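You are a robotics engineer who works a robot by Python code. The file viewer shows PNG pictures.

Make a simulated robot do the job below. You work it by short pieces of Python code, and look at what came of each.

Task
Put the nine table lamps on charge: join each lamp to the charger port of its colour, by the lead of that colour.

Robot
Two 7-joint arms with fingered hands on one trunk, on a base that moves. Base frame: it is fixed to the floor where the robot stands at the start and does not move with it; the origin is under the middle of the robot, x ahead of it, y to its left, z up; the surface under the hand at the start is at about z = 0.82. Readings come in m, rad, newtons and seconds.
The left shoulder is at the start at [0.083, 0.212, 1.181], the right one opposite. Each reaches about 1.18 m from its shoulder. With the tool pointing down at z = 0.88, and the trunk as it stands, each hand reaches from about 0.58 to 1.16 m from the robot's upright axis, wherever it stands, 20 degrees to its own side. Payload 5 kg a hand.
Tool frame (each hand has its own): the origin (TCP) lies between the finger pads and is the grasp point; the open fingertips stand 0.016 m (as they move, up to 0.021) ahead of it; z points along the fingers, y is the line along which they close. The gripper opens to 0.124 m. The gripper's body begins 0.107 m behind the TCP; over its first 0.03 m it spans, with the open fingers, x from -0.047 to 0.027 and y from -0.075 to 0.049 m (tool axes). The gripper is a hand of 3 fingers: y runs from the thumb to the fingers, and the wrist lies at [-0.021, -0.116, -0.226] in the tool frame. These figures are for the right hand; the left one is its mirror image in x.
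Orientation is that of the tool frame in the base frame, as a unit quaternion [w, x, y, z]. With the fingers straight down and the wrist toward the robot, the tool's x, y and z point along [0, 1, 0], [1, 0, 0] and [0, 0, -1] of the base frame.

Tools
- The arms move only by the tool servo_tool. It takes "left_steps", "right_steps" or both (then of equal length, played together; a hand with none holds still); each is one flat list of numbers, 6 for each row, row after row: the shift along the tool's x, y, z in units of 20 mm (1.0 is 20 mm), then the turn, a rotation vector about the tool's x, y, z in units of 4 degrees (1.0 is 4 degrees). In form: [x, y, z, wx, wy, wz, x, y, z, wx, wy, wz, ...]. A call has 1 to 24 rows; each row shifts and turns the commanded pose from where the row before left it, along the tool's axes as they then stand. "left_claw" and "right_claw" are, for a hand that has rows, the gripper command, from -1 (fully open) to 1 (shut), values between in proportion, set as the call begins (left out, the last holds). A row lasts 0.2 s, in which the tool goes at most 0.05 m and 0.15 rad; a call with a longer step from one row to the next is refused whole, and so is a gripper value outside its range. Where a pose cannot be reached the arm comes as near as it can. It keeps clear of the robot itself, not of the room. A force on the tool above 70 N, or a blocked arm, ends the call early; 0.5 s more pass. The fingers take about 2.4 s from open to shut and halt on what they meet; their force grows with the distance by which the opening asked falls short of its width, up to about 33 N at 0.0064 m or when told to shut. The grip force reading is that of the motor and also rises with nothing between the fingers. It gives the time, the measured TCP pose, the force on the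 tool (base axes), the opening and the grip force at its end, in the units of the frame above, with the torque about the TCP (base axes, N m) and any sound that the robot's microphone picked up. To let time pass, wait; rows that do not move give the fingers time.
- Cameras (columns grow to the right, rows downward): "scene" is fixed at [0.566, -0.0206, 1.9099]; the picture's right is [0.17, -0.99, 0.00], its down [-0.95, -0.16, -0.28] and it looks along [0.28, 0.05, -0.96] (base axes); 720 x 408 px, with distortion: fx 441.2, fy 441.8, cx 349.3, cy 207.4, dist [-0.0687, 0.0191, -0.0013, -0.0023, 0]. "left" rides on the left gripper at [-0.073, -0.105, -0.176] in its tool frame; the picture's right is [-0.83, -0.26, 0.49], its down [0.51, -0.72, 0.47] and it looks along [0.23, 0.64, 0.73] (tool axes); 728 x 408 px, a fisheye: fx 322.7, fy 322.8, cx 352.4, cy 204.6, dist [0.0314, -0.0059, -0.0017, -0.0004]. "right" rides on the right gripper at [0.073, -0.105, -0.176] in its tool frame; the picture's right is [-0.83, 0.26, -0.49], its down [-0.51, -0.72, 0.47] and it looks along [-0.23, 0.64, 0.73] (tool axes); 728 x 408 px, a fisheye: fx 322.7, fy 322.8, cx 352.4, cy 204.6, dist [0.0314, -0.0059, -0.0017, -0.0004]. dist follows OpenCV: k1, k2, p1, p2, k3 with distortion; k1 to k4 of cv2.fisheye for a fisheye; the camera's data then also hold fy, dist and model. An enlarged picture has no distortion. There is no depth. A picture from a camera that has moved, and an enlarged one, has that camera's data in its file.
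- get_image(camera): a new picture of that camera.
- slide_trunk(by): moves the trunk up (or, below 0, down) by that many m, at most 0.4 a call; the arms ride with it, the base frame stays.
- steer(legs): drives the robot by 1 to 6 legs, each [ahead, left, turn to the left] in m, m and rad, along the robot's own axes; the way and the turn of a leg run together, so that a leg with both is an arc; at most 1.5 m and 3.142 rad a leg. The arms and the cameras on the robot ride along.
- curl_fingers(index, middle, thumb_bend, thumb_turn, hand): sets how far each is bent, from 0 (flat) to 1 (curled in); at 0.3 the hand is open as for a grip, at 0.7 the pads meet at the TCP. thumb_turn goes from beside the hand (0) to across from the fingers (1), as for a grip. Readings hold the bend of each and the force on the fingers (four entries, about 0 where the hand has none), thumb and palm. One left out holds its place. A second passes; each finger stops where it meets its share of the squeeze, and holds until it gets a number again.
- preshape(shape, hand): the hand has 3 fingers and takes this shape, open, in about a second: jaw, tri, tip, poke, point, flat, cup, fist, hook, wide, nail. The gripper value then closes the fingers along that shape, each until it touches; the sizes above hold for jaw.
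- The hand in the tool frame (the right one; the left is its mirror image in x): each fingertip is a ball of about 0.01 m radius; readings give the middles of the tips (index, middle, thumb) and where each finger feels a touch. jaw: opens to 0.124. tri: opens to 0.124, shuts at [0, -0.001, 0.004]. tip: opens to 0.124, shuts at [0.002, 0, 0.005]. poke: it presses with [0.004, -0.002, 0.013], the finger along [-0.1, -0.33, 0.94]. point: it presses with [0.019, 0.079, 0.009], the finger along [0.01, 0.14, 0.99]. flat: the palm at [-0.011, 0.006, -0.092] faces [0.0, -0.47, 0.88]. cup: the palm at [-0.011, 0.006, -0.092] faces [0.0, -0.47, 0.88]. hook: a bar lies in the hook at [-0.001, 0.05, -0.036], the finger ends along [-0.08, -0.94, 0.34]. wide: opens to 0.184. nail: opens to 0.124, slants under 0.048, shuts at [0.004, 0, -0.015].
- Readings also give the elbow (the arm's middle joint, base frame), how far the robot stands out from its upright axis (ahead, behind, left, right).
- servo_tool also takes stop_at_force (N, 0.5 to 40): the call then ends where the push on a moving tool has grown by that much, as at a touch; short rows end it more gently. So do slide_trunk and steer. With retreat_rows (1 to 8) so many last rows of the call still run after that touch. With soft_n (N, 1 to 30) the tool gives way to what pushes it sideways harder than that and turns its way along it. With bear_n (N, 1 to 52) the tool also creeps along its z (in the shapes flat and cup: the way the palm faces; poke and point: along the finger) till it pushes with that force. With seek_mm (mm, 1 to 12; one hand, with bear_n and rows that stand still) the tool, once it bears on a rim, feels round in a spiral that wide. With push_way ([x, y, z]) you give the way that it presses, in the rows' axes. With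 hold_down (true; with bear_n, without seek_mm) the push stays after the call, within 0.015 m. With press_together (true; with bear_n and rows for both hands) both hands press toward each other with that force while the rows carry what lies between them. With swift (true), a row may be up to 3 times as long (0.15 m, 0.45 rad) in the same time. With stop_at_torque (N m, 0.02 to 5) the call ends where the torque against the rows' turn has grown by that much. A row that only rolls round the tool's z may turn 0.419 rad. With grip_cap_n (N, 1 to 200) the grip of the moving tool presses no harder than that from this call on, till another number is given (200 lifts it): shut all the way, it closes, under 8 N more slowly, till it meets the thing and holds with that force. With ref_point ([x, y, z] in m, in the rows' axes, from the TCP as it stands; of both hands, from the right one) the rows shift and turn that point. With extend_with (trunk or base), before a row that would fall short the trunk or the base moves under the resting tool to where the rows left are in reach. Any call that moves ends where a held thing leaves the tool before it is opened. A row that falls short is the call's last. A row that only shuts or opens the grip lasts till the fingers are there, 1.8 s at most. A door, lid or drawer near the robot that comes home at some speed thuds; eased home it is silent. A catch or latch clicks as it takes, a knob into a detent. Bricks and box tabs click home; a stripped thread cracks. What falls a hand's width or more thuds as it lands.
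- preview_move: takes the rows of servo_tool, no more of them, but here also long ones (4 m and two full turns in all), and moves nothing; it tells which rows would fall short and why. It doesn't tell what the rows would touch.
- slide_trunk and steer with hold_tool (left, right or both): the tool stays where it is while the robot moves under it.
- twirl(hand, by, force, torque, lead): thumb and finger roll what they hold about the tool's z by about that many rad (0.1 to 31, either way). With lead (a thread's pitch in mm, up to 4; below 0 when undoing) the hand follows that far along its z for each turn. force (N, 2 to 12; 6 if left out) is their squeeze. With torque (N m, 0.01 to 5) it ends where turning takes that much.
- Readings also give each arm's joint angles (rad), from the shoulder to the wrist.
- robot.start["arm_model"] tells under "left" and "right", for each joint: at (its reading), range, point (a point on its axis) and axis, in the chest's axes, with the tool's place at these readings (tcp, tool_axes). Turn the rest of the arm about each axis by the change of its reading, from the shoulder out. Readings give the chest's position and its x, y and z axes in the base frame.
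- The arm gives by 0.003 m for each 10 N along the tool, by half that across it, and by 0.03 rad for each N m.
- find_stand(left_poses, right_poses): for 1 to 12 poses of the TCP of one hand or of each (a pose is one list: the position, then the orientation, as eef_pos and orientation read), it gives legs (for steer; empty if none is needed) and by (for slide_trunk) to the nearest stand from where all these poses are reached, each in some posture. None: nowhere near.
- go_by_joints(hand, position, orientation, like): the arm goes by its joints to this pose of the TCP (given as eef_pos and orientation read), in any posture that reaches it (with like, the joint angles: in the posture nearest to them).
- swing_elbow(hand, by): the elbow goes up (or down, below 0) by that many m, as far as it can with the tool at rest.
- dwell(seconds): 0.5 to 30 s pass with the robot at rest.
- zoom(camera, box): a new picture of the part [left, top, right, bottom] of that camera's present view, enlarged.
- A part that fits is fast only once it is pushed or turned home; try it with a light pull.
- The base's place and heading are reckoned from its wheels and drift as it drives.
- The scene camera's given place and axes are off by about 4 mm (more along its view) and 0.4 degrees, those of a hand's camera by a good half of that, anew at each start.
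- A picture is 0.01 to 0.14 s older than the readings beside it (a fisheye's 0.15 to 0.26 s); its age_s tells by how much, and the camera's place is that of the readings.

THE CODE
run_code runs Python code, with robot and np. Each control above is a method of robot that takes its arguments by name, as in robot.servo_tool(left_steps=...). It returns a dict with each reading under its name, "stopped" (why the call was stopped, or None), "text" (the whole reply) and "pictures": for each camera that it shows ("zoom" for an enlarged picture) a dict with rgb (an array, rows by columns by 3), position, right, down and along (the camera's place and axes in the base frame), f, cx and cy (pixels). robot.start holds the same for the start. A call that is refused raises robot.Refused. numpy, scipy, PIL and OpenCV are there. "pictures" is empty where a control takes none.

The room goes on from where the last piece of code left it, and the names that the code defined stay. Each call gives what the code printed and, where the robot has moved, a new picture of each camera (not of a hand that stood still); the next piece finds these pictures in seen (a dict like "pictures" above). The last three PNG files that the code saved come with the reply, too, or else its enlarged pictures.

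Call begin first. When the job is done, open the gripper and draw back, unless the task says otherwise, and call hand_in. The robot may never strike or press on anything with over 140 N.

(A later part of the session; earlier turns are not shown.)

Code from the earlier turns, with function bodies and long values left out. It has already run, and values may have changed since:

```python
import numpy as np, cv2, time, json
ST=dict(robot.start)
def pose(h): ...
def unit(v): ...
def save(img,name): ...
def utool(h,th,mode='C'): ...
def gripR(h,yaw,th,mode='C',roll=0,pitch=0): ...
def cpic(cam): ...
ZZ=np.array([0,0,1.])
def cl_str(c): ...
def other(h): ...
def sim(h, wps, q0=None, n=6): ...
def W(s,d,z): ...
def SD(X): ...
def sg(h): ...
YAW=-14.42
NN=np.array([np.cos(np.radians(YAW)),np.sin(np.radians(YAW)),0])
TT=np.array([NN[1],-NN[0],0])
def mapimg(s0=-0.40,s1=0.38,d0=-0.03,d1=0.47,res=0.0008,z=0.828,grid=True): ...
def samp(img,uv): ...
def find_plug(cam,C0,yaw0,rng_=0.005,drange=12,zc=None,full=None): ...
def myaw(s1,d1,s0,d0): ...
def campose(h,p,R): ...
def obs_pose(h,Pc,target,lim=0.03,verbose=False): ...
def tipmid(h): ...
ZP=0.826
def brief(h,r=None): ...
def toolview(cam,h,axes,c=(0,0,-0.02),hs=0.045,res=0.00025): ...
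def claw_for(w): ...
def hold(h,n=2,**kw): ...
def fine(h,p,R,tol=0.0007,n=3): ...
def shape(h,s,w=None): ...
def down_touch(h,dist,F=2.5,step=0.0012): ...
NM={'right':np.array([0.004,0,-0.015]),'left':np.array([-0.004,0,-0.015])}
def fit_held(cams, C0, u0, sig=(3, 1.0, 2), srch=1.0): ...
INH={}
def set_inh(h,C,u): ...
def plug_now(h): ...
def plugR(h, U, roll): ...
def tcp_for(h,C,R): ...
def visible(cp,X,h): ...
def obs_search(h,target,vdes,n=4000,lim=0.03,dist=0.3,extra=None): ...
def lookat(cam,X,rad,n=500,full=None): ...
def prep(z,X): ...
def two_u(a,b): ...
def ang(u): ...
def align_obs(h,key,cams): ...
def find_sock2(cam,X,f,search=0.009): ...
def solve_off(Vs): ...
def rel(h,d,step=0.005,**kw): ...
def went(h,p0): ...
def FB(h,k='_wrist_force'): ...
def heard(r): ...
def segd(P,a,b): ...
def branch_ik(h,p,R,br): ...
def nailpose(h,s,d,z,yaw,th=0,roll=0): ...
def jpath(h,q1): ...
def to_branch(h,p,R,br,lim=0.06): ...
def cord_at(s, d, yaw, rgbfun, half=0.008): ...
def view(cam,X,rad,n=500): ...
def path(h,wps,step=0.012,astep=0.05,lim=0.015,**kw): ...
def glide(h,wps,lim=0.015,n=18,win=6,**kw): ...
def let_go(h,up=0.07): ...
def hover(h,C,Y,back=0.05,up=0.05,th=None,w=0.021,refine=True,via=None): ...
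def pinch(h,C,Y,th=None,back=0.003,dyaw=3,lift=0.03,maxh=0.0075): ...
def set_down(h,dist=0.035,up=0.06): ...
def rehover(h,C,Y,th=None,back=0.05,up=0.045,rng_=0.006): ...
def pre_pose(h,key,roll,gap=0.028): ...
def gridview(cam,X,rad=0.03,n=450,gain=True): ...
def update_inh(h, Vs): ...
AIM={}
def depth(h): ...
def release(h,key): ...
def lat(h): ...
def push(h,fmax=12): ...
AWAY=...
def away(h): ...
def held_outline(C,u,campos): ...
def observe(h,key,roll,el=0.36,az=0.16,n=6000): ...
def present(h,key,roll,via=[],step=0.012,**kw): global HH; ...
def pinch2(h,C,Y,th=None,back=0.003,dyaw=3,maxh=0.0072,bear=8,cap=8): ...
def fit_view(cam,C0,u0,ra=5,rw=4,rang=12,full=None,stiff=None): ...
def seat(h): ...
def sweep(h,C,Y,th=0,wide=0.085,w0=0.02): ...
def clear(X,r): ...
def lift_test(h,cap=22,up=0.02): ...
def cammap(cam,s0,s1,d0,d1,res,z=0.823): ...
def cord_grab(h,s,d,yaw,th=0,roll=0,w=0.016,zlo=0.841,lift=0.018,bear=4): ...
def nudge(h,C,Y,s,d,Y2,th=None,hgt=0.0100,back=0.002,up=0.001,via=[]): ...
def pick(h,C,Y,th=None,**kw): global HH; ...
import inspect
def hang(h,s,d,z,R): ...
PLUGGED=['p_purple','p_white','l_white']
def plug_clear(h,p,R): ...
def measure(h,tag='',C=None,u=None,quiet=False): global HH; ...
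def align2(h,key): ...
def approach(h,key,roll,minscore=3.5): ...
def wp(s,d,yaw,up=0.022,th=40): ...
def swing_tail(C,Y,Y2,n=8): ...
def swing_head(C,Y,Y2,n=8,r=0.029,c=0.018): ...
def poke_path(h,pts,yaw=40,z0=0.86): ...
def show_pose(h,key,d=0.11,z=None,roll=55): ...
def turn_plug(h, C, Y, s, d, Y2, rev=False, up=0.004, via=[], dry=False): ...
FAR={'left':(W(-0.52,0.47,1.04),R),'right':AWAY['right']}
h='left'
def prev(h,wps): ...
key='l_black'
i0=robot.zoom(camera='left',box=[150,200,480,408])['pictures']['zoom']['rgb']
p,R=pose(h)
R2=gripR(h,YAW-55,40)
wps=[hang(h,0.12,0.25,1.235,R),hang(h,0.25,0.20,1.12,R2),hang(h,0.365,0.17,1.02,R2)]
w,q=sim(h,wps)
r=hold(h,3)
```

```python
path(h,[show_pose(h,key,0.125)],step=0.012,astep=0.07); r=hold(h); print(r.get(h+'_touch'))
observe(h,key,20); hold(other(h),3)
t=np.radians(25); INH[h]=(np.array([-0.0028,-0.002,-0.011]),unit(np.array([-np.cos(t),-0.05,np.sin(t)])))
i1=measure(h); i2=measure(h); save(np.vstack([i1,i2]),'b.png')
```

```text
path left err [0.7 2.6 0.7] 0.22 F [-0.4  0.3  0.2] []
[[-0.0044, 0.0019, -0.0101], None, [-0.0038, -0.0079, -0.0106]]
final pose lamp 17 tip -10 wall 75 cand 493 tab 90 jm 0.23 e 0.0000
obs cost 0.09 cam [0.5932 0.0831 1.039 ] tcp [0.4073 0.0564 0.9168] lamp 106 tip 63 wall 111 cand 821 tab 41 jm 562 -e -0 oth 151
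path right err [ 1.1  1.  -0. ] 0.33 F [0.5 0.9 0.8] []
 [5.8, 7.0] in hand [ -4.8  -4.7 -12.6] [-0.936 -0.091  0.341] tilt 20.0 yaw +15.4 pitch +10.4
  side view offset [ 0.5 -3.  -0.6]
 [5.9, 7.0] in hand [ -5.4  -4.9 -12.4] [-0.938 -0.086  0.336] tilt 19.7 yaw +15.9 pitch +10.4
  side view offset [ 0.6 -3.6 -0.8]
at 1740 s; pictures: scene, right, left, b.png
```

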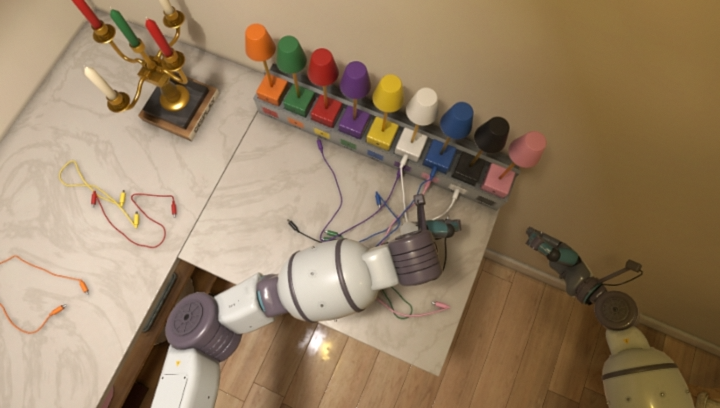

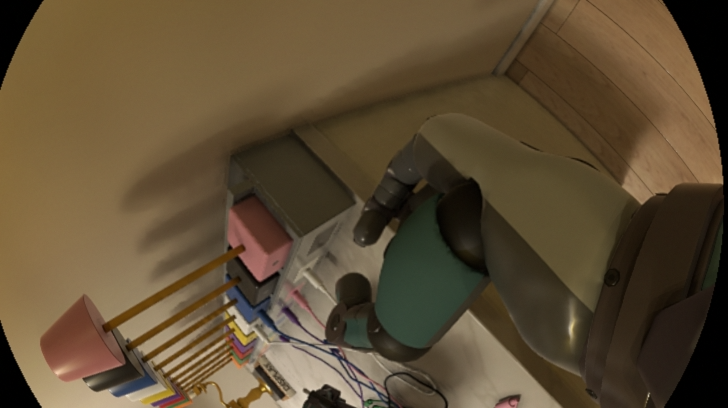

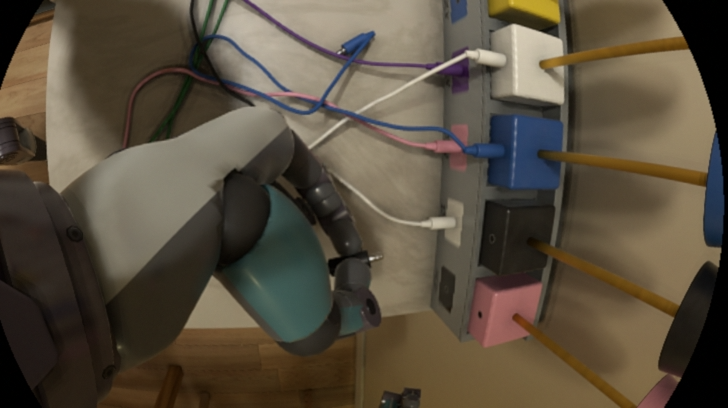

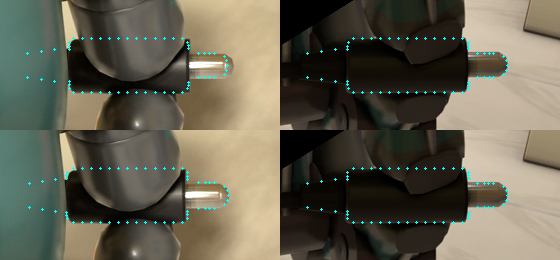

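```python
for k in ('l_black','p_black'):
    for roll in (0,10,18,25,35): print(k,roll,plug_clear(h,*pre_pose(h,k,roll,-0.009)),cl_str(sim(h,[pre_pose(h,k,roll,0.04),pre_pose(h,k,roll,-0.009)])[0]))
```

```text
l_black 0 {'l_blue': 26} lamp -18 tip -11 wall 36 cand 396 tab 101 jm 0 -e -117 oth 96
l_black 10 {'l_blue': 19} lamp -14 tip -11 wall 49 cand 393 tab 99 jm 0 -e -30 oth 118
l_black 18 {'p_white': 27, 'l_blue': 11} lamp -6 tip -6 wall 56 cand 397 tab 96 jm 80 -e -0 oth 125
l_black 25 {'p_white': 24, 'l_blue': 3} lamp -15 tip -6 wall 56 cand 406 tab 91 jm 154 -e -0 oth 131
l_black 35 {'p_white': 20, 'l_blue': -6} lamp -13 tip -6 wall 56 cand 400 tab 83 jm 241 -e -0 oth 138
p_black 0 {'p_white': 26} lamp -8 tip -5 wall 44 cand 405 tab 42 jm 0 -e -201 oth 61
p_black 10 {'p_white': 19} lamp -18 tip -11 wall 41 cand 402 tab 37 jm 0 -e -164 oth 46
p_black 18 {'p_white': 11} lamp -18 tip -11 wall 41 cand 410 tab 32 jm 0 -e -126 oth 55
p_black 25 {'p_white': 3} lamp -18 tip -11 wall 47 cand 407 tab 29 jm 0 -e -72 oth 55
p_black 35 {'p_white': -6} lamp -15 tip 0 wall 62 cand 404 tab 24 jm 67 -e -0 oth 63
at 1740 s; pictures: none, as the robot has not moved
```

```python
path('right',[(W(0.55,0.12,0.98),pose('right')[1])],step=0.03)
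Y=YAW-50; R=gripR(h,Y+3,40); G=W(0.275,0.155,ZP)
path(h,[(G+ZZ*0.08-R@NM[h],R),(G+ZZ*0.028-R@NM[h],R)],step=0.01,astep=0.06,lim=0.005); hold(h)
save(gridview('right',G,0.12,500),'a.png') if visible(cpic('right'),G,'right') else print('not seen')
```

```text
path right err [-0.5  1.2 -0.1] 0.14 F [ 0.5 -0.5 -0.9] []
path left err [-0.  -1.   0.3] 0.1 F [ 1.   0.2 -0.3] []
not seen
at 1749 s; pictures: scene, right, left
```

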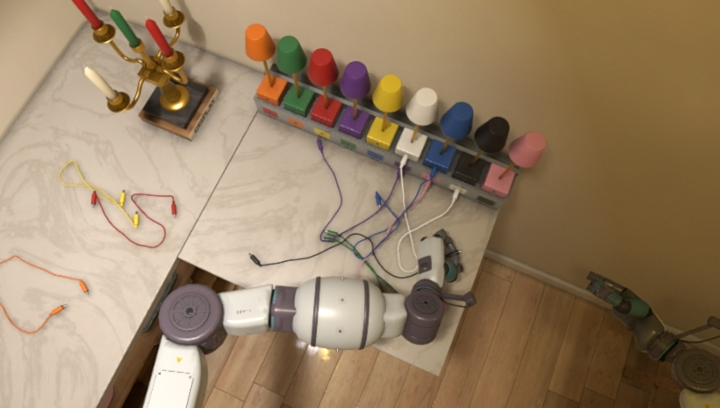

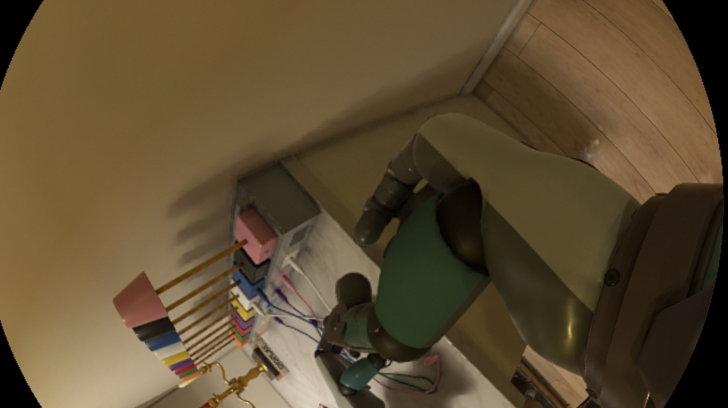

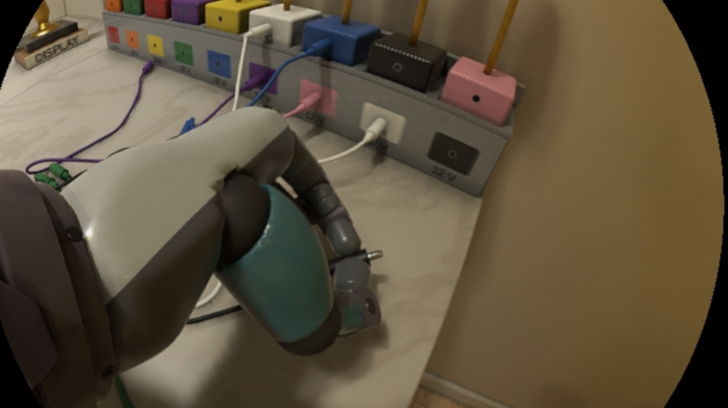

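```python
def reseat(h,loose=0.015):
    DN=list(utool(h,40)[1]); p,R=pose(h)
    r=down_touch(h,(p+R@NM[h])[2]-0.826,F=2.5); p,R=pose(h); print('touch at',(SD(p+R@NM[h])*1000).round(1),r.get(h+'_touch'))
    r=hold(h,4,claw=claw_for(loose),grip_cap_n=200)
    r=hold(h,6,bear_n=8,push_way=DN); p,R=pose(h); print('pressed',(SD(p+R@NM[h])*1000).round(1),r.get(h+'_touch'),ST[h+'_opening'])
    G=p+R@NM[h]; G[2]=ZP; i0=gridview(h,G,0.035,300)
    r=hold(h,8,claw=1,grip_cap_n=8,bear_n=8,push_way=DN); brief(h,r)
    i1=gridview(h,G,0.035,300); lift_test(h,cap=24); hold(h,3,claw=1,grip_cap_n=24)
    INH[h]=(np.array([0.002*sg(h),-0.003,-0.010]),unit(utool(h,40)[0]+[0.02*sg(h),-0.1,-0.02]))
    a=fit_view(h,*plug_now(h)); print('own view',round(a['score'],2),a['x'].round(1)); save(a['im'],'p.png'); save(np.hstack([i0,i1]),'a.png')
reseat(h)
```

```text
STOPPED stopped in row 21 (left hand): the force on the tool changed by as much as was asked; the commanded pose now lies on the row's line, as far along as the tool got
touch at [276.2 154.6 833.2] [[-0.005, 0.0032, -0.0112], None, [-0.004, -0.0083, -0.0083]]
pressed [276.4 156.  830.9] [[0.0018, 0.0207, -0.007], None, [0.0012, -0.0199, -0.0066]] 0.0155
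l t 1759.3 SD [281.5 151.3 815. ] F [-2.4, -1.3, 7.8] open 0.0061 grip 8.5 ff [6.9, 0.0, 0.0, 0.1, 12.8, 0.1]
   tips [-0.0053, 0.0107, -0.0157] [-0.004, -0.0154, -0.0179] touch [[-0.0047, 0.0052, -0.0111], None, [-0.0009, -0.0118, -0.0111]] stopped None
grip 9.6 [[-0.0027, 0.0047, -0.0094], None, [-0.0025, -0.007, -0.0113]]
own view 6.16 [-0.5 -2.  -0.5]
at 1763 s; pictures: scene, p.png, a.png
```

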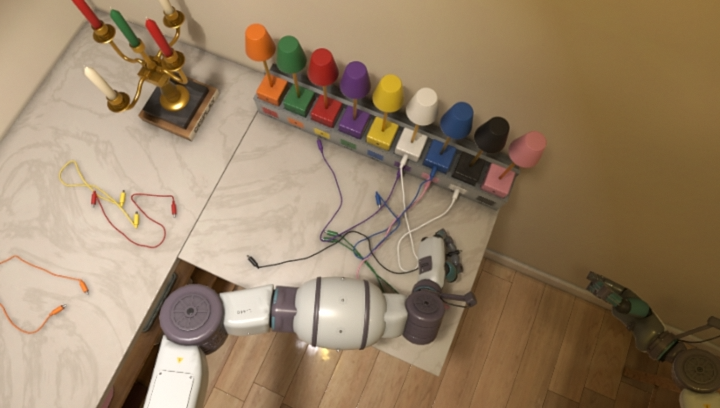

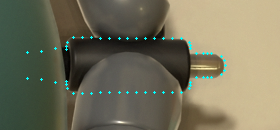

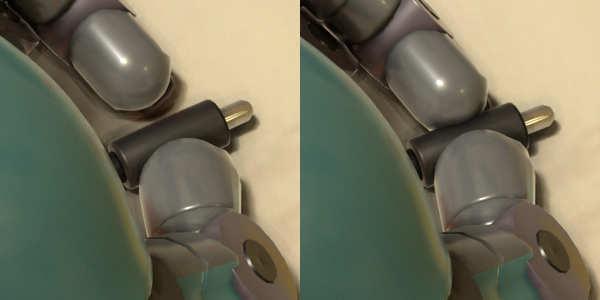

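```python
p,R=pose(h); path(h,[(p+ZZ*0.05,R),show_pose(h,key,0.12)],step=0.012,astep=0.07); r=hold(h); print(r.get(h+'_touch'))
observe(h,key,18); hold(other(h),3)
i1=measure(h); i2=measure(h); save(np.vstack([i1,i2]),'b.png')
for roll in (12,18,25): print(roll,plug_clear(h,*pre_pose(h,key,roll,-0.009)),cl_str(sim(h,[pre_pose(h,key,roll,0.04),pre_pose(h,key,roll,-0.009)])[0]))
```

```text
path left err [-2.3  1.6 -3.8] 0.21 F [0.6 0.1 0.3] []
[[-0.0053, 0.0048, -0.0092], None, [-0.0039, -0.0062, -0.01]]
final pose lamp 15 tip -11 wall 74 cand 502 tab 90 jm 0.21 e 0.0000
obs cost 0.08 cam [0.552  0.1199 1.0492] tcp [0.3721 0.1351 0.9166] lamp 101 tip 111 wall 106 cand 785 tab 46 jm 800 -e -0 oth 113
path right err [-0.  -0.2  1.2] 0.09 F [0.3 0.4 0.3] []
 [5.7, 7.1] in hand [-4.5 -0.6 -8.1] [-0.805 -0.007  0.593] tilt 36.4 yaw +4.6 pitch -2.9
  side view offset [ 0.  -2.8  0.1]
 [5.7, 7.0] in hand [-4.6 -0.7 -8. ] [-0.806 -0.005  0.592] tilt 36.3 yaw +4.7 pitch -3.0
  side view offset [ 0.  -2.6  0.1]
12 {'l_blue': 18} lamp 19 tip -8 wall 77 cand 395 tab 95 jm 210 -e -0 oth 80
18 {'l_blue': 12} lamp 19 tip -8 wall 77 cand 393 tab 91 jm 254 -e -0 oth 93
25 {'p_white': 29, 'l_blue': 5} lamp 19 tip -8 wall 77 cand 399 tab 86 jm 305 -e -0 oth 105
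at 1772 s; pictures: scene, right, left, b.png
```

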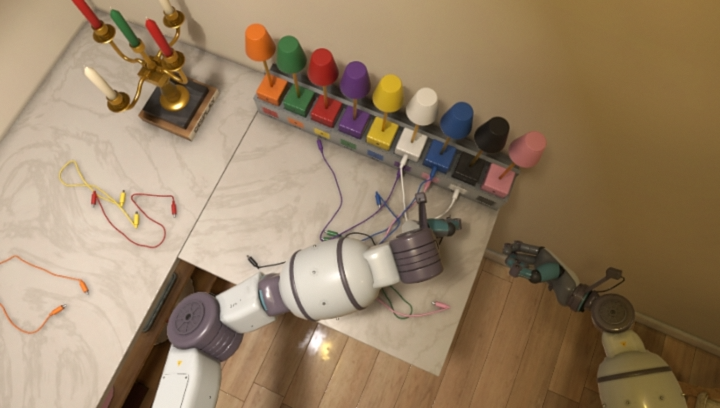

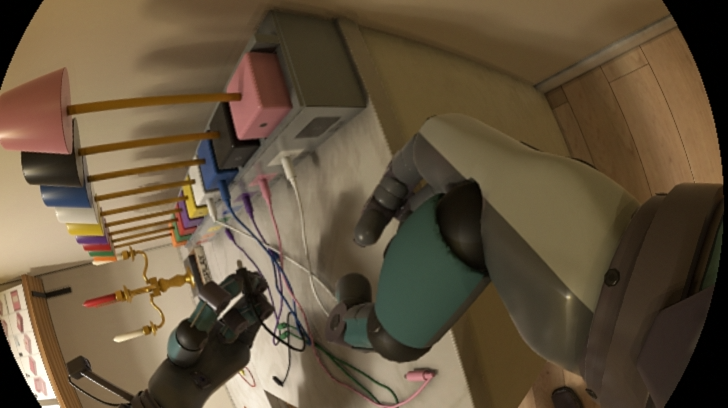

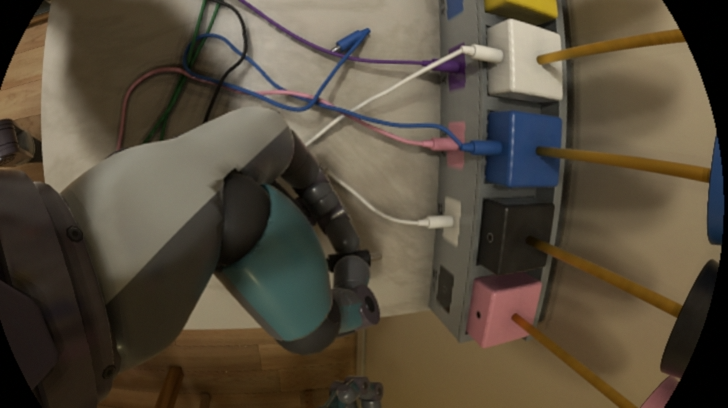

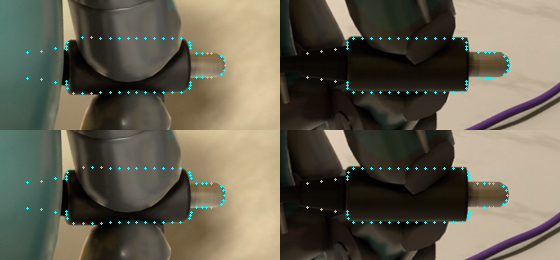

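```python
path(h,[pre_pose(h,key,18,0.045)],step=0.008,astep=0.05,lim=0.008); approach(h,key,18)
```

```text
path left err [ 0.8 -0.2  0.3] 0.15 F [ 0.1 -0.9  0.7] []
lamp 19 tip -8 wall 77 cand 452 tab 91 jm 255 -e -0 oth 95 {'l_blue': 12}
  left score 6.30 x [-1.1 -0.6  0.2] sock 0.86 [ 1.2 -0.   4. ] wn [ 0.97 -0.23] e 0.2
  right score 6.41 x [0.5 0.1 0.1] sock 0.82 [8.5 0.  0.4] wn [ 0.39 -0.92] e 1.1
 off [-0.  -0.  -1.2] gaps [23.1 23.3] lsq [-0.  23.2 -1.2]
 left over [ 0.8 -0.   1. ] gap 1.9
at 1784 s; pictures: scene, left, b.png, c.png
```

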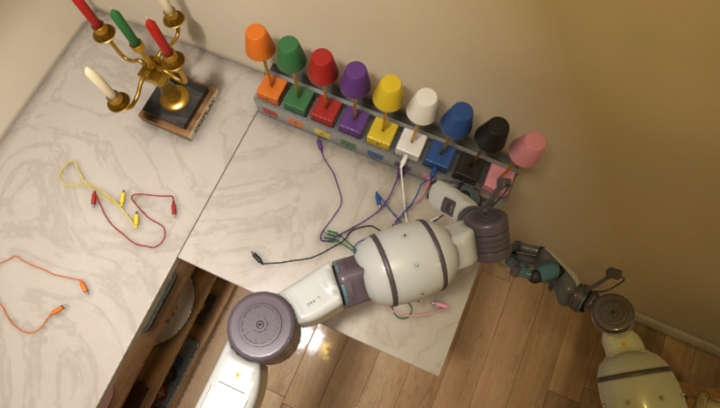

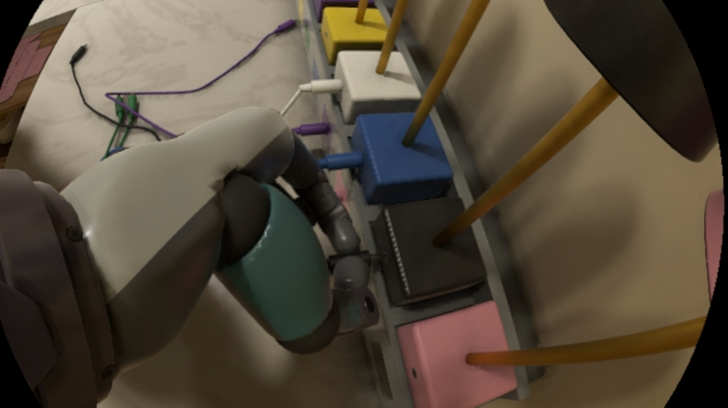

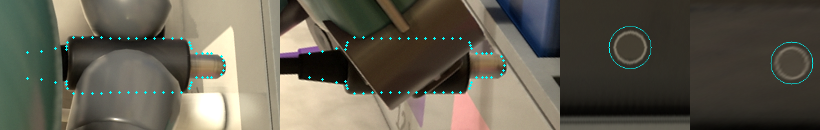

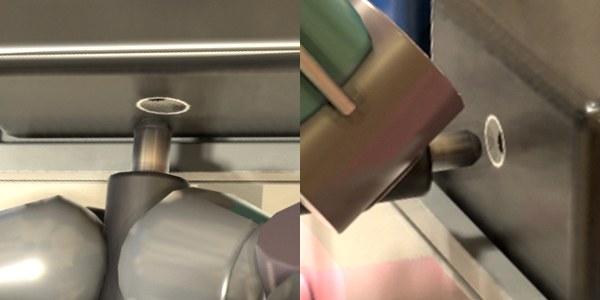

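```python
AIM[h]=AIM[h]+TT*0.0006; rel(h,lat(h)*0.8); hold(h,2)
ok=push(h); print(ok)
if ok: seat(h); release(h,key); PLUGGED.append(key)
```

```text
1.0:(-0,-0,-0) 2.4:(-0,-1,-1) 4.1:(1,0,0) 5.8:(-0,-4,-1) 5.5:(-1,-7,-2) 6.6:(-1,-11,-2) 9.2:(2,-9,0) 9.7:(1,-10,-0) 11.8:(-0,-9,1) ['heard: snap'] against aim [ 0.9  0.  -0.6]
True
seated: +-0.2 mm [ -0.9 -13.1  -0.4]
released []
at 1810 s; pictures: scene, left, d.png
```

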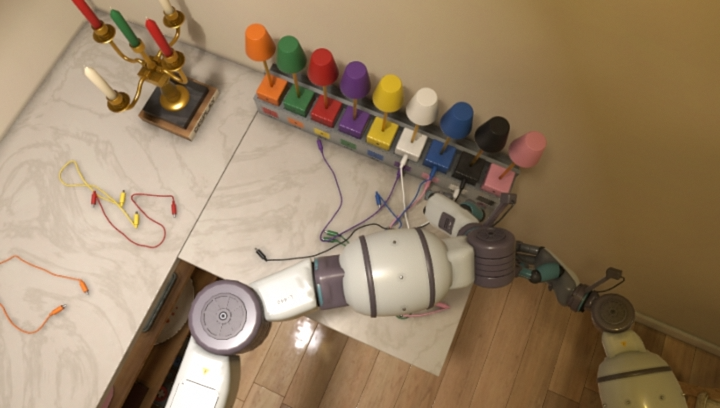

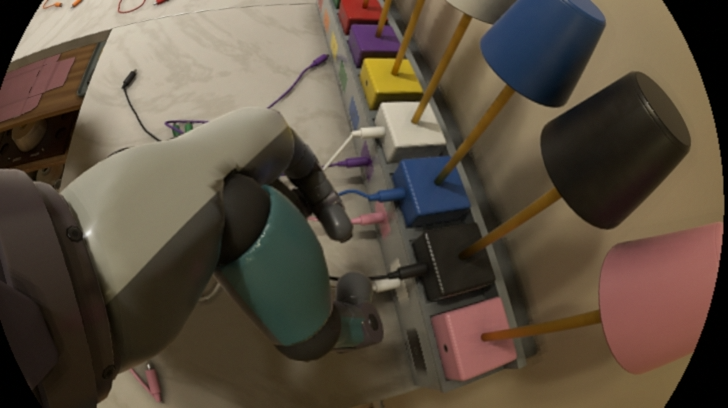

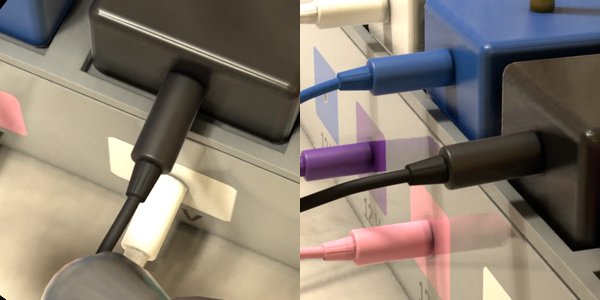

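```python
def far(h):
    p,R=pose(h); s=SD(p); w=[]
    if s[2]<0.97 or s[1]<0.16: w.append((W(s[0],max(s[1],0.18),max(s[2],0.99)),R))
    if abs(s[0])<0.3: w.append(AWAY[h])
    path(h,w+[FAR[h]],step=0.04,astep=0.13)
far('left'); away('right'); hold('right'); save(mapimg(res=0.001),'a.png')
```

```text
path left err [ 3.8 -0.8  2.4] 0.41 F [ 0.1 -1.   0.3] []
path right err [-1.3  1.3 -0.4] 0.13 F [-0.   1.7 -0.7] []
at 1820 s; pictures: scene, right, left, a.png
```

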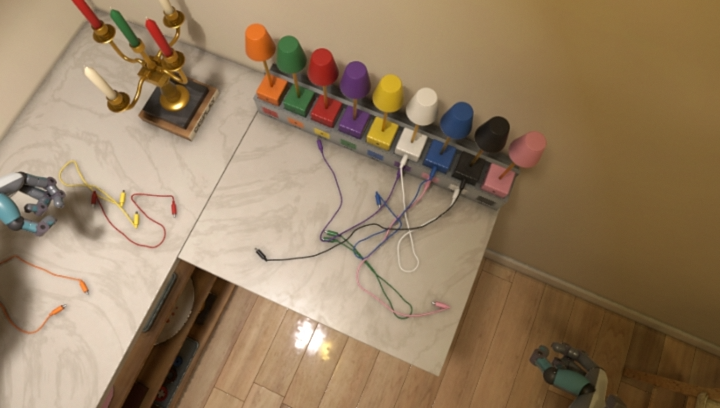

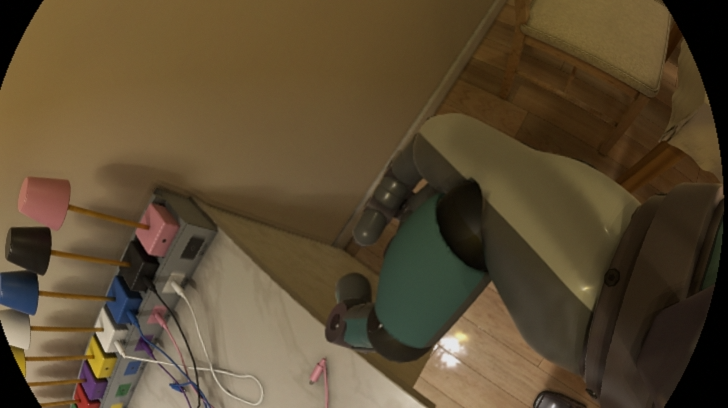

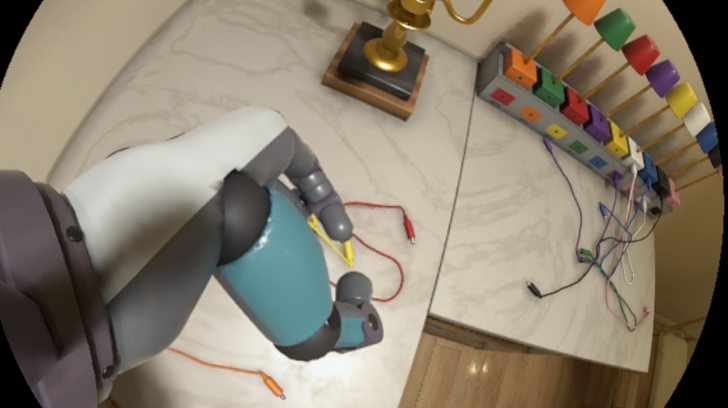

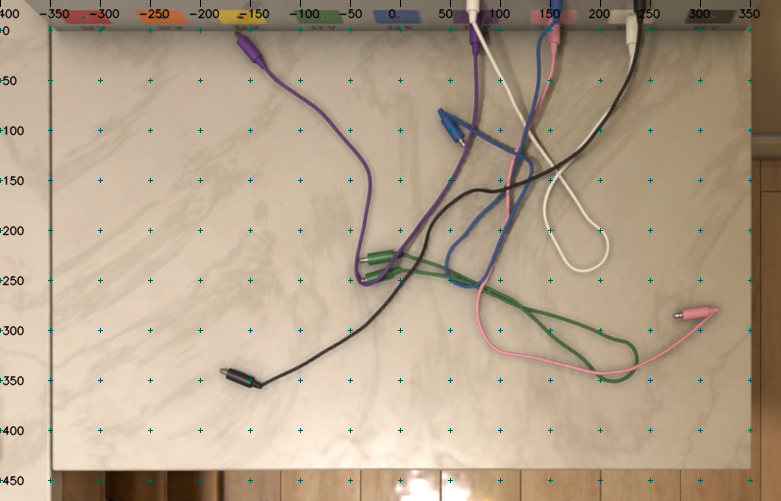

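```python
h='right'; C,Y,im=find_plug('scene',W(-0.160,0.348,ZP),YAW+68,0.005,12)
C,Y,im2=hover(h,C,Y); C,Y,im3=rehover(h,C,Y,back=0.045,up=0.04,rng_=0.003); save(np.hstack([im,im2,im3]),'a.png')
pick(h,C,Y)
```

```text
plug scene [-159.6  347.4  826. ] yaw 53.2 score 7.94
path right err [ 4.9 -2.   0.2] 0.31 F [ 0.3 -0.2  1. ] []
at the plug: lamp 303 tip 315 wall 380 cand 346 tab 10 jm 226 -e -0 oth 333 [1.895, 0.274, -1.719, 1.976, -2.754, 1.587, -0.48]
plug right [-156.3  348.5  826. ] yaw 53.4 score 7.02
plug right [-156.1  351.5  826. ] yaw 51.8 score 7.01
STOPPED stopped in row 12 (right hand): the force on the tool changed by as much as was asked; the commanded pose now lies on the row's line, as far along as the tool got
nails off by [-0.4 -0.4  5.5] [None, None, [-0.0031, -0.0233, -0.0062]]
pressed: off by [-0.7 -0.7  5. ] [None, None, [-0.003, -0.0238, -0.0065]] [ 0.4 -0.5  9.3]
r t 1840.0 SD [-158.6  349.5  814.4] F [-1.7, 1.5, 7.2] open 0.0068 grip 8.2 ff [5.9, 0.0, 0.0, 0.0, 11.8, 0.0]
   tips [0.0064, 0.0098, -0.0154] [0.0048, -0.0169, -0.0172] touch [[0.0036, 0.0024, -0.0121], None, [0.0029, -0.0143, -0.0078]] stopped None
closed: off by [0.7 0.2 2.4]
grip 7.5 [[0.0018, 0.0031, -0.0077], None, [0.004, -0.0085, -0.0081]]
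own view 6.14 [-0.3  0.9 -0.1] squeeze 7.5
at 1843 s; pictures: scene, right, a.png, p.png
```

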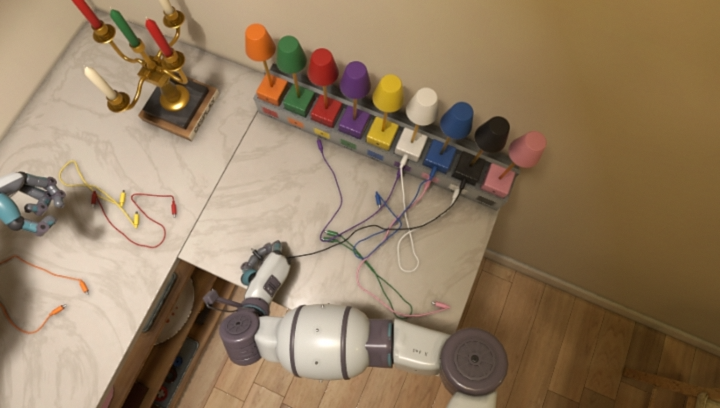

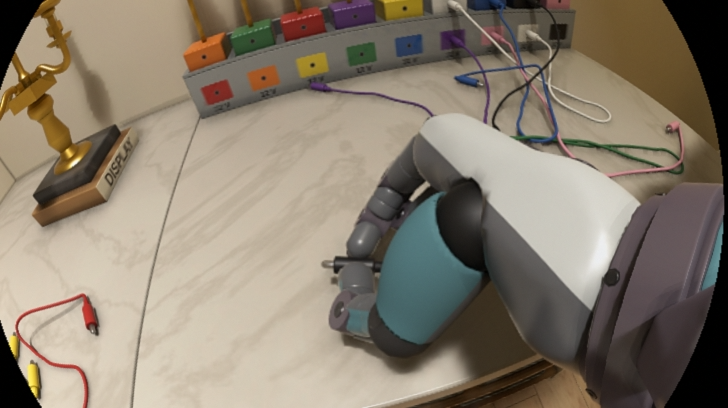

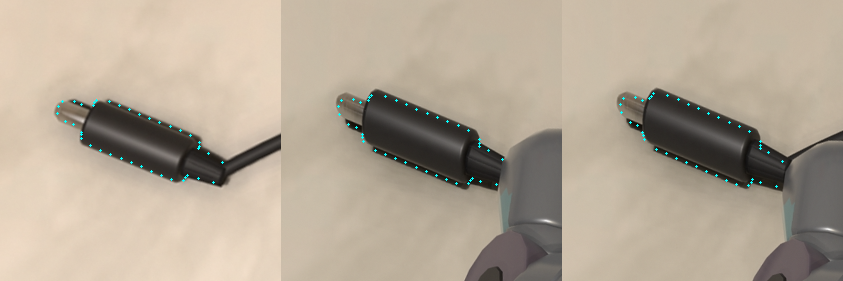

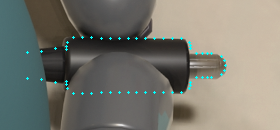

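```python
key='p_black'; p,R=pose(h); R1=gripR(h,YAW+45,40)
wps=[(p+ZZ*0.04+TT*0.04+NN*0.03,R),(W(0.03,0.26,1.0),R),(W(0.2,0.22,1.02),R1),show_pose(h,key,0.12)]
w,q=sim(h,wps+[pre_pose(h,key,20,0.045),pre_pose(h,key,20,-0.009)]); print(cl_str(w),np.round(q,2))
path(h,wps,step=0.014,astep=0.07); r=hold(h); print(r.get(h+'_touch'))
away('left'); observe(h,key,15); hold(other(h),3)
i1=measure(h); i2=measure(h); save(np.vstack([i1,i2]),'b.png')
for roll in (10,15,20,25): print(roll,plug_clear(h,*pre_pose(h,key,roll,-0.009)),cl_str(sim(h,[pre_pose(h,key,roll,0.04),pre_pose(h,key,roll,-0.009)])[0]))
```

```text
lamp 18 tip -2 wall 83 cand 364 tab 32 jm 286 -e -0 oth 348 [ 2.11  0.67 -1.85  1.45 -2.16  1.45 -0.  ]
path right err [ 2.7 -1.6  0.7] 0.17 F [ 0.2  0.1 -1.1] []
[[0.0043, 0.0037, -0.0072], None, [0.0049, -0.008, -0.0084]]
path left err [ 2.5 -1.6 -0.3] 0.33 F [ 0.6 -0.2 -0.2] []
final pose lamp 18 tip -2 wall 83 cand 586 tab 35 jm 0.51 e 0.0000
obs cost 0.27 cam [-0.0397  0.075   1.0615] tcp [0.1167 0.1216 0.9162] lamp 57 tip 99 wall 140 cand 174 tab 47 jm 767 -e -0 oth 153
path left err [ 0.3 -0.6  0.5] 0.42 F [0.9 0.1 0.5] []
 [6.4, 6.1] in hand [ 0.3 -5.7 -7.4] [ 0.83  -0.095  0.55 ] tilt 33.6 yaw -3.9 pitch +2.4
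  side view offset [0.6 4.4 0.1]
 [6.5, 6.1] in hand [ 0.3 -5.5 -7.6] [ 0.826 -0.102  0.554] tilt 33.8 yaw -3.5 pitch +2.6
  side view offset [0.6 4.4 0.1]
10 {'l_black': 25} lamp 14 tip -2 wall 83 cand 573 tab 42 jm 374 -e -0 oth 69
15 {'l_black': 28} lamp 14 tip -2 wall 83 cand 590 tab 39 jm 416 -e -0 oth 86
20 {} lamp 14 tip -2 wall 83 cand 607 tab 35 jm 462 -e -0 oth 102
25 {} lamp 14 tip -2 wall 83 cand 625 tab 31 jm 499 -e -0 oth 116
at 1863 s; pictures: scene, right, left, b.png
```

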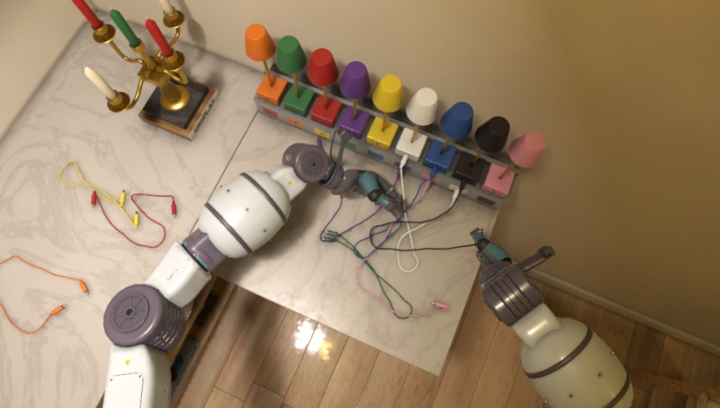

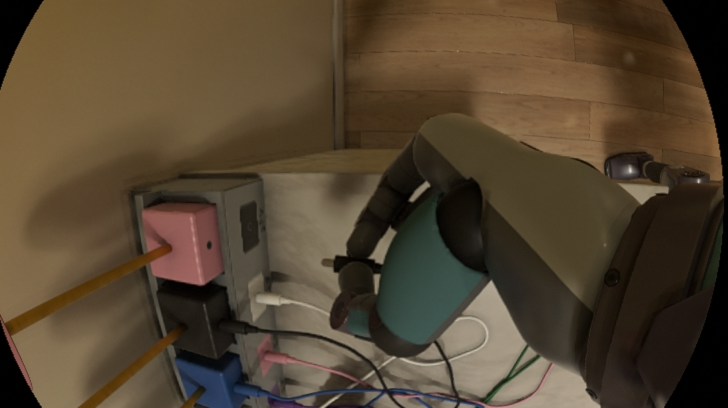

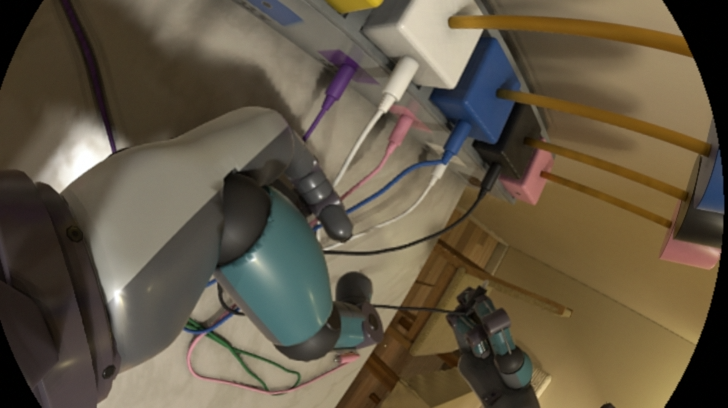

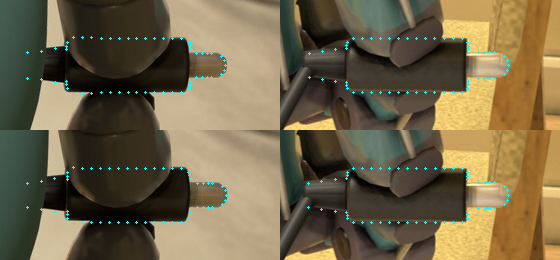

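```python
path(h,[pre_pose(h,key,22,0.045)],step=0.008,astep=0.05,lim=0.008); approach(h,key,22)
```

```text
path right err [ 1.2  0.4 -3.2] 0.39 F [0.1 0.4 0. ] []
lamp 14 tip -2 wall 83 cand 614 tab 32 jm 464 -e -0 oth 109 {}
  right score 5.79 x [1.5 2.4 0.4] sock 0.90 [-4.  -0.   3.6] wn [0.99 0.14] e -4.8
  left score 5.83 x [1.1 3.9 0.1] sock 0.52 [ 3.  -0.  -1.8] wn [0.51 0.86] e -7.2
 off [-4.   0.  -5.9] gaps [23.1 19. ] lsq [-3.9 21.  -5.8]
Traceback (most recent call last):
  File "code175", line 1, in <module>
    path(h,[pre_pose(h,key,22,0.045)],step=0.008,astep=0.05,lim=0.008); approach(h,key,22)
                                                                        ~~~~~~~~^^^^^^^^^^
  File "code122", line 35, in approach
    assert min(a['score'] for a in Vs)>minscore and min(a['ss'] for a in Vs)>0.6 and np.linalg.norm(off)<0.008
           ^^^^^^^^^^^^^^^^^^^^^^^^^^^^^^^^^^^^^^^^^^^^^^^^^^^^^^^^^^^^^^^^^^^^^^^^^^^^^^^^^^^^^^^^^^^^^^^^^^^
AssertionError
at 1868 s; pictures: scene, right, b.png
```

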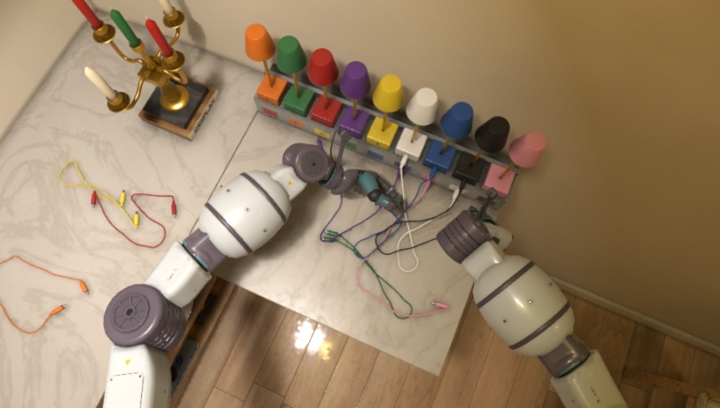

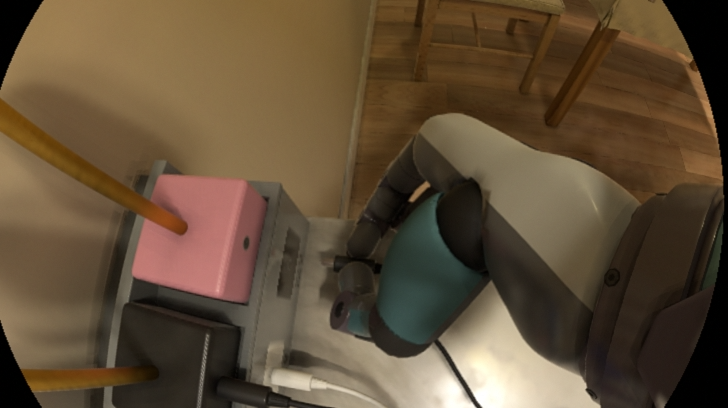

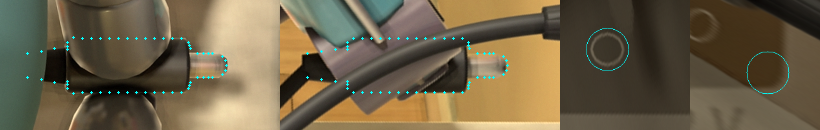

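```python
src=inspect.getsource(align2).replace("X0=SKH[cam][key]; o=find_sock2(cam,X0,f)","X0=SKH[cam][key]+(NN*(DOFF[h]@NN)*0.6 if cam!=h else 0); o=find_sock2(cam,X0,f,0.009 if cam==h else 0.013)").replace("rw=3 if cam==h else 4","rw=4 if cam==h else 5")
exec(src); ALIGN_SRC=src
approach(h,key,22)
```

```text
lamp 14 tip -2 wall 83 cand 614 tab 33 jm 469 -e -0 oth 109 {}
  right score 5.78 x [-0.9  1.6  0.2] sock 0.91 [-4.5 -0.   2.7] wn [0.99 0.12] e -6.2
  left score 5.76 x [-1.2  4.4  0. ] sock 0.76 [-0.9  0.   2.2] wn [0.51 0.86] e -4.3
 off [-6.   0.  -1.4] gaps [20.3 19.9] lsq [-5.9 20.1 -1.4]
 left over [-0.3 -0.   0.6] gap 1.6
at 1876 s; pictures: scene, right, b.png, c.png
```

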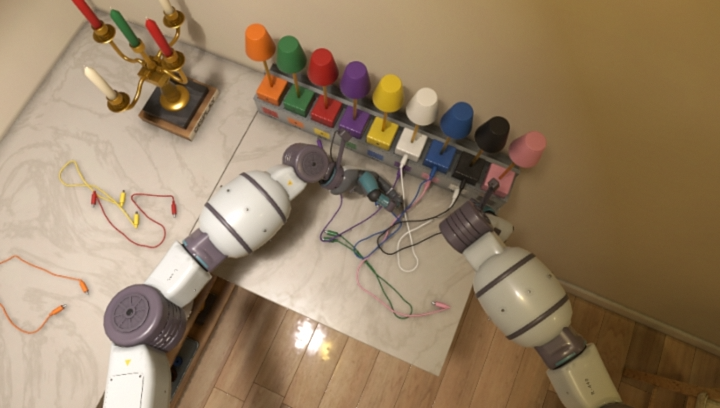

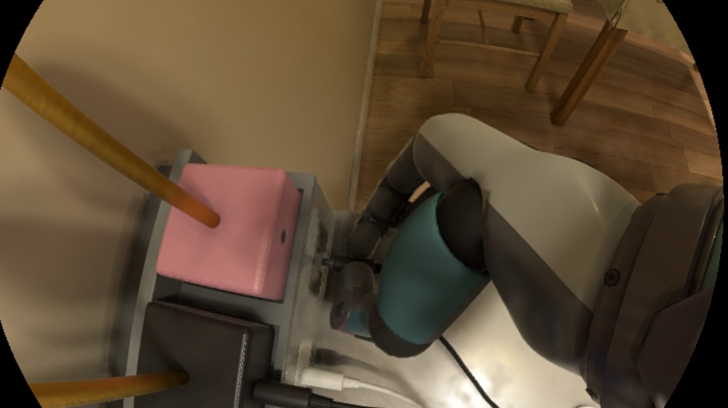

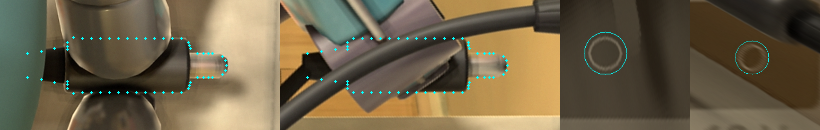

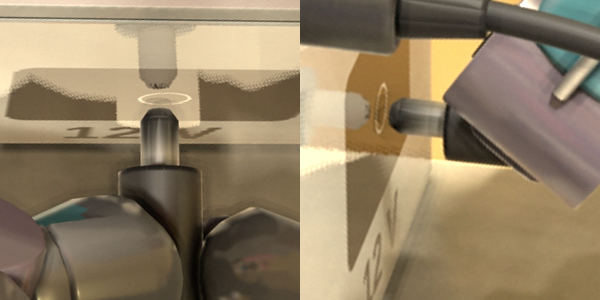

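```python
AIM[h]=AIM[h]+TT*0.0008
ok=push(h); print(ok)
if ok: seat(h); release(h,key); PLUGGED.append(key)
```

```text
-0.2:(1,-1,-0) 1.8:(-0,-1,-0) 3.8:(-1,-0,-1) 5.1:(-1,-2,0) 5.4:(-1,-6,-0) 6.5:(-2,-8,-1) 8.7:(-1,-6,-1) 9.4:(0,-9,-1) ['heard: snap'] against aim [-0.3  0.  -0.5]
True
seated: +1.8 mm [ -0.1 -12.2   0.6]
released []
at 1901 s; pictures: scene, right, d.png
```

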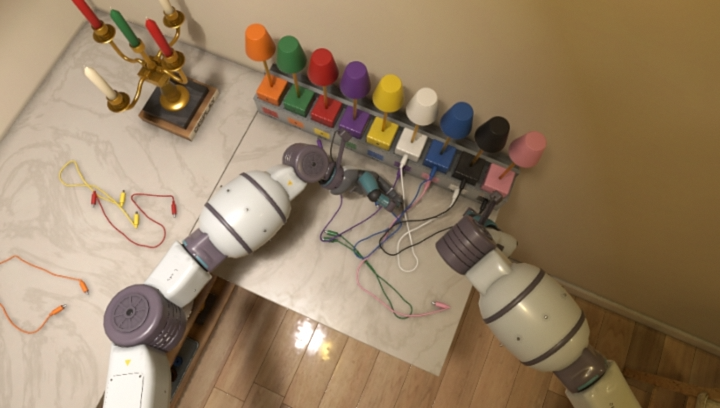

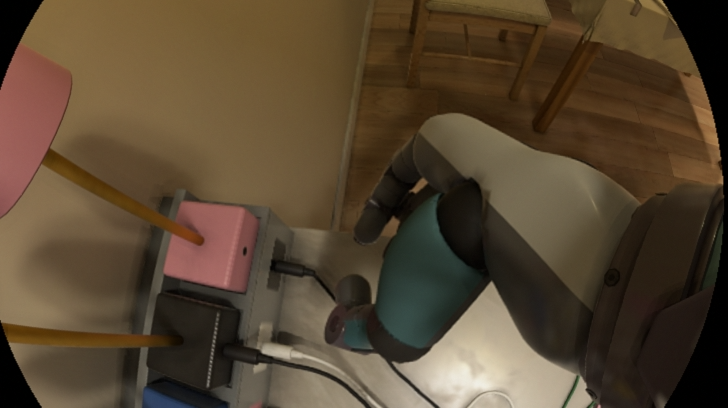

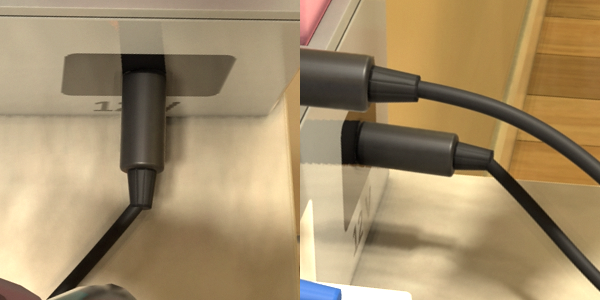

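```python
away('left'); away('right'); hold('right'); save(mapimg(0.0,0.37,0.0,0.40,0.0007),'b.png')
h='right'; C,Y,im=find_plug('scene',W(0.295,0.283,ZP),YAW+98,0.005,12)
C,Y,im2=hover(h,C,Y); save(np.hstack([im,im2]),'a.png')
p,R=pose(h)
for (s,d,yaw) in ((0.295,0.2,30),(0.295,0.2,45),(0.295,0.18,20)):
    Rb=gripR(h,YAW+yaw-3,40); w,q=sim(h,[(C+ZZ*0.01-R@NM[h],R),(W(s,d,0.836)-Rb@NM[h],Rb)]); print(s,d,yaw,cl_str(w),np.round(q,2))
```

```text
path left err [-1.1  0.3  0.8] 0.52 F [-0.9 -0.   0.2] []
path right err [-0.9 -1.4  0.8] 0.21 F [-1.1 -0.2 -0.4] []
plug scene [296.4 281.8 826. ] yaw 84.1 score 6.71
path right err [ 1.9 -0.1 -0.6] 0.39 F [ 1.  -0.9  0.2] []
at the plug: lamp 216 tip 248 wall 115 cand 724 tab 10 jm 425 -e -0 oth 620 [1.902, 1.403, -1.703, 2.087, -2.007, 0.391, -1.913]
plug right [298.1 282.5 826. ] yaw 82.5 score 6.81
0.295 0.2 30 lamp 189 tip 173 wall 81 cand 661 tab 6 jm 0 -e -19 oth 506 [ 1.91  0.89 -1.79  2.07 -2.73  1.64 -0.23]
0.295 0.2 45 lamp 178 tip 172 wall 84 cand 696 tab 11 jm 0 -e -7 oth 545 [ 1.59  1.01 -1.41  2.11 -2.86  1.44 -0.59]
0.295 0.18 20 lamp 177 tip 155 wall 82 cand 633 tab 7 jm 0 -e -16 oth 476 [ 2.07  0.78 -1.97  1.98 -2.56  1.69 -0.02]
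at 1915 s; pictures: scene, right, left, b.png, a.png
```

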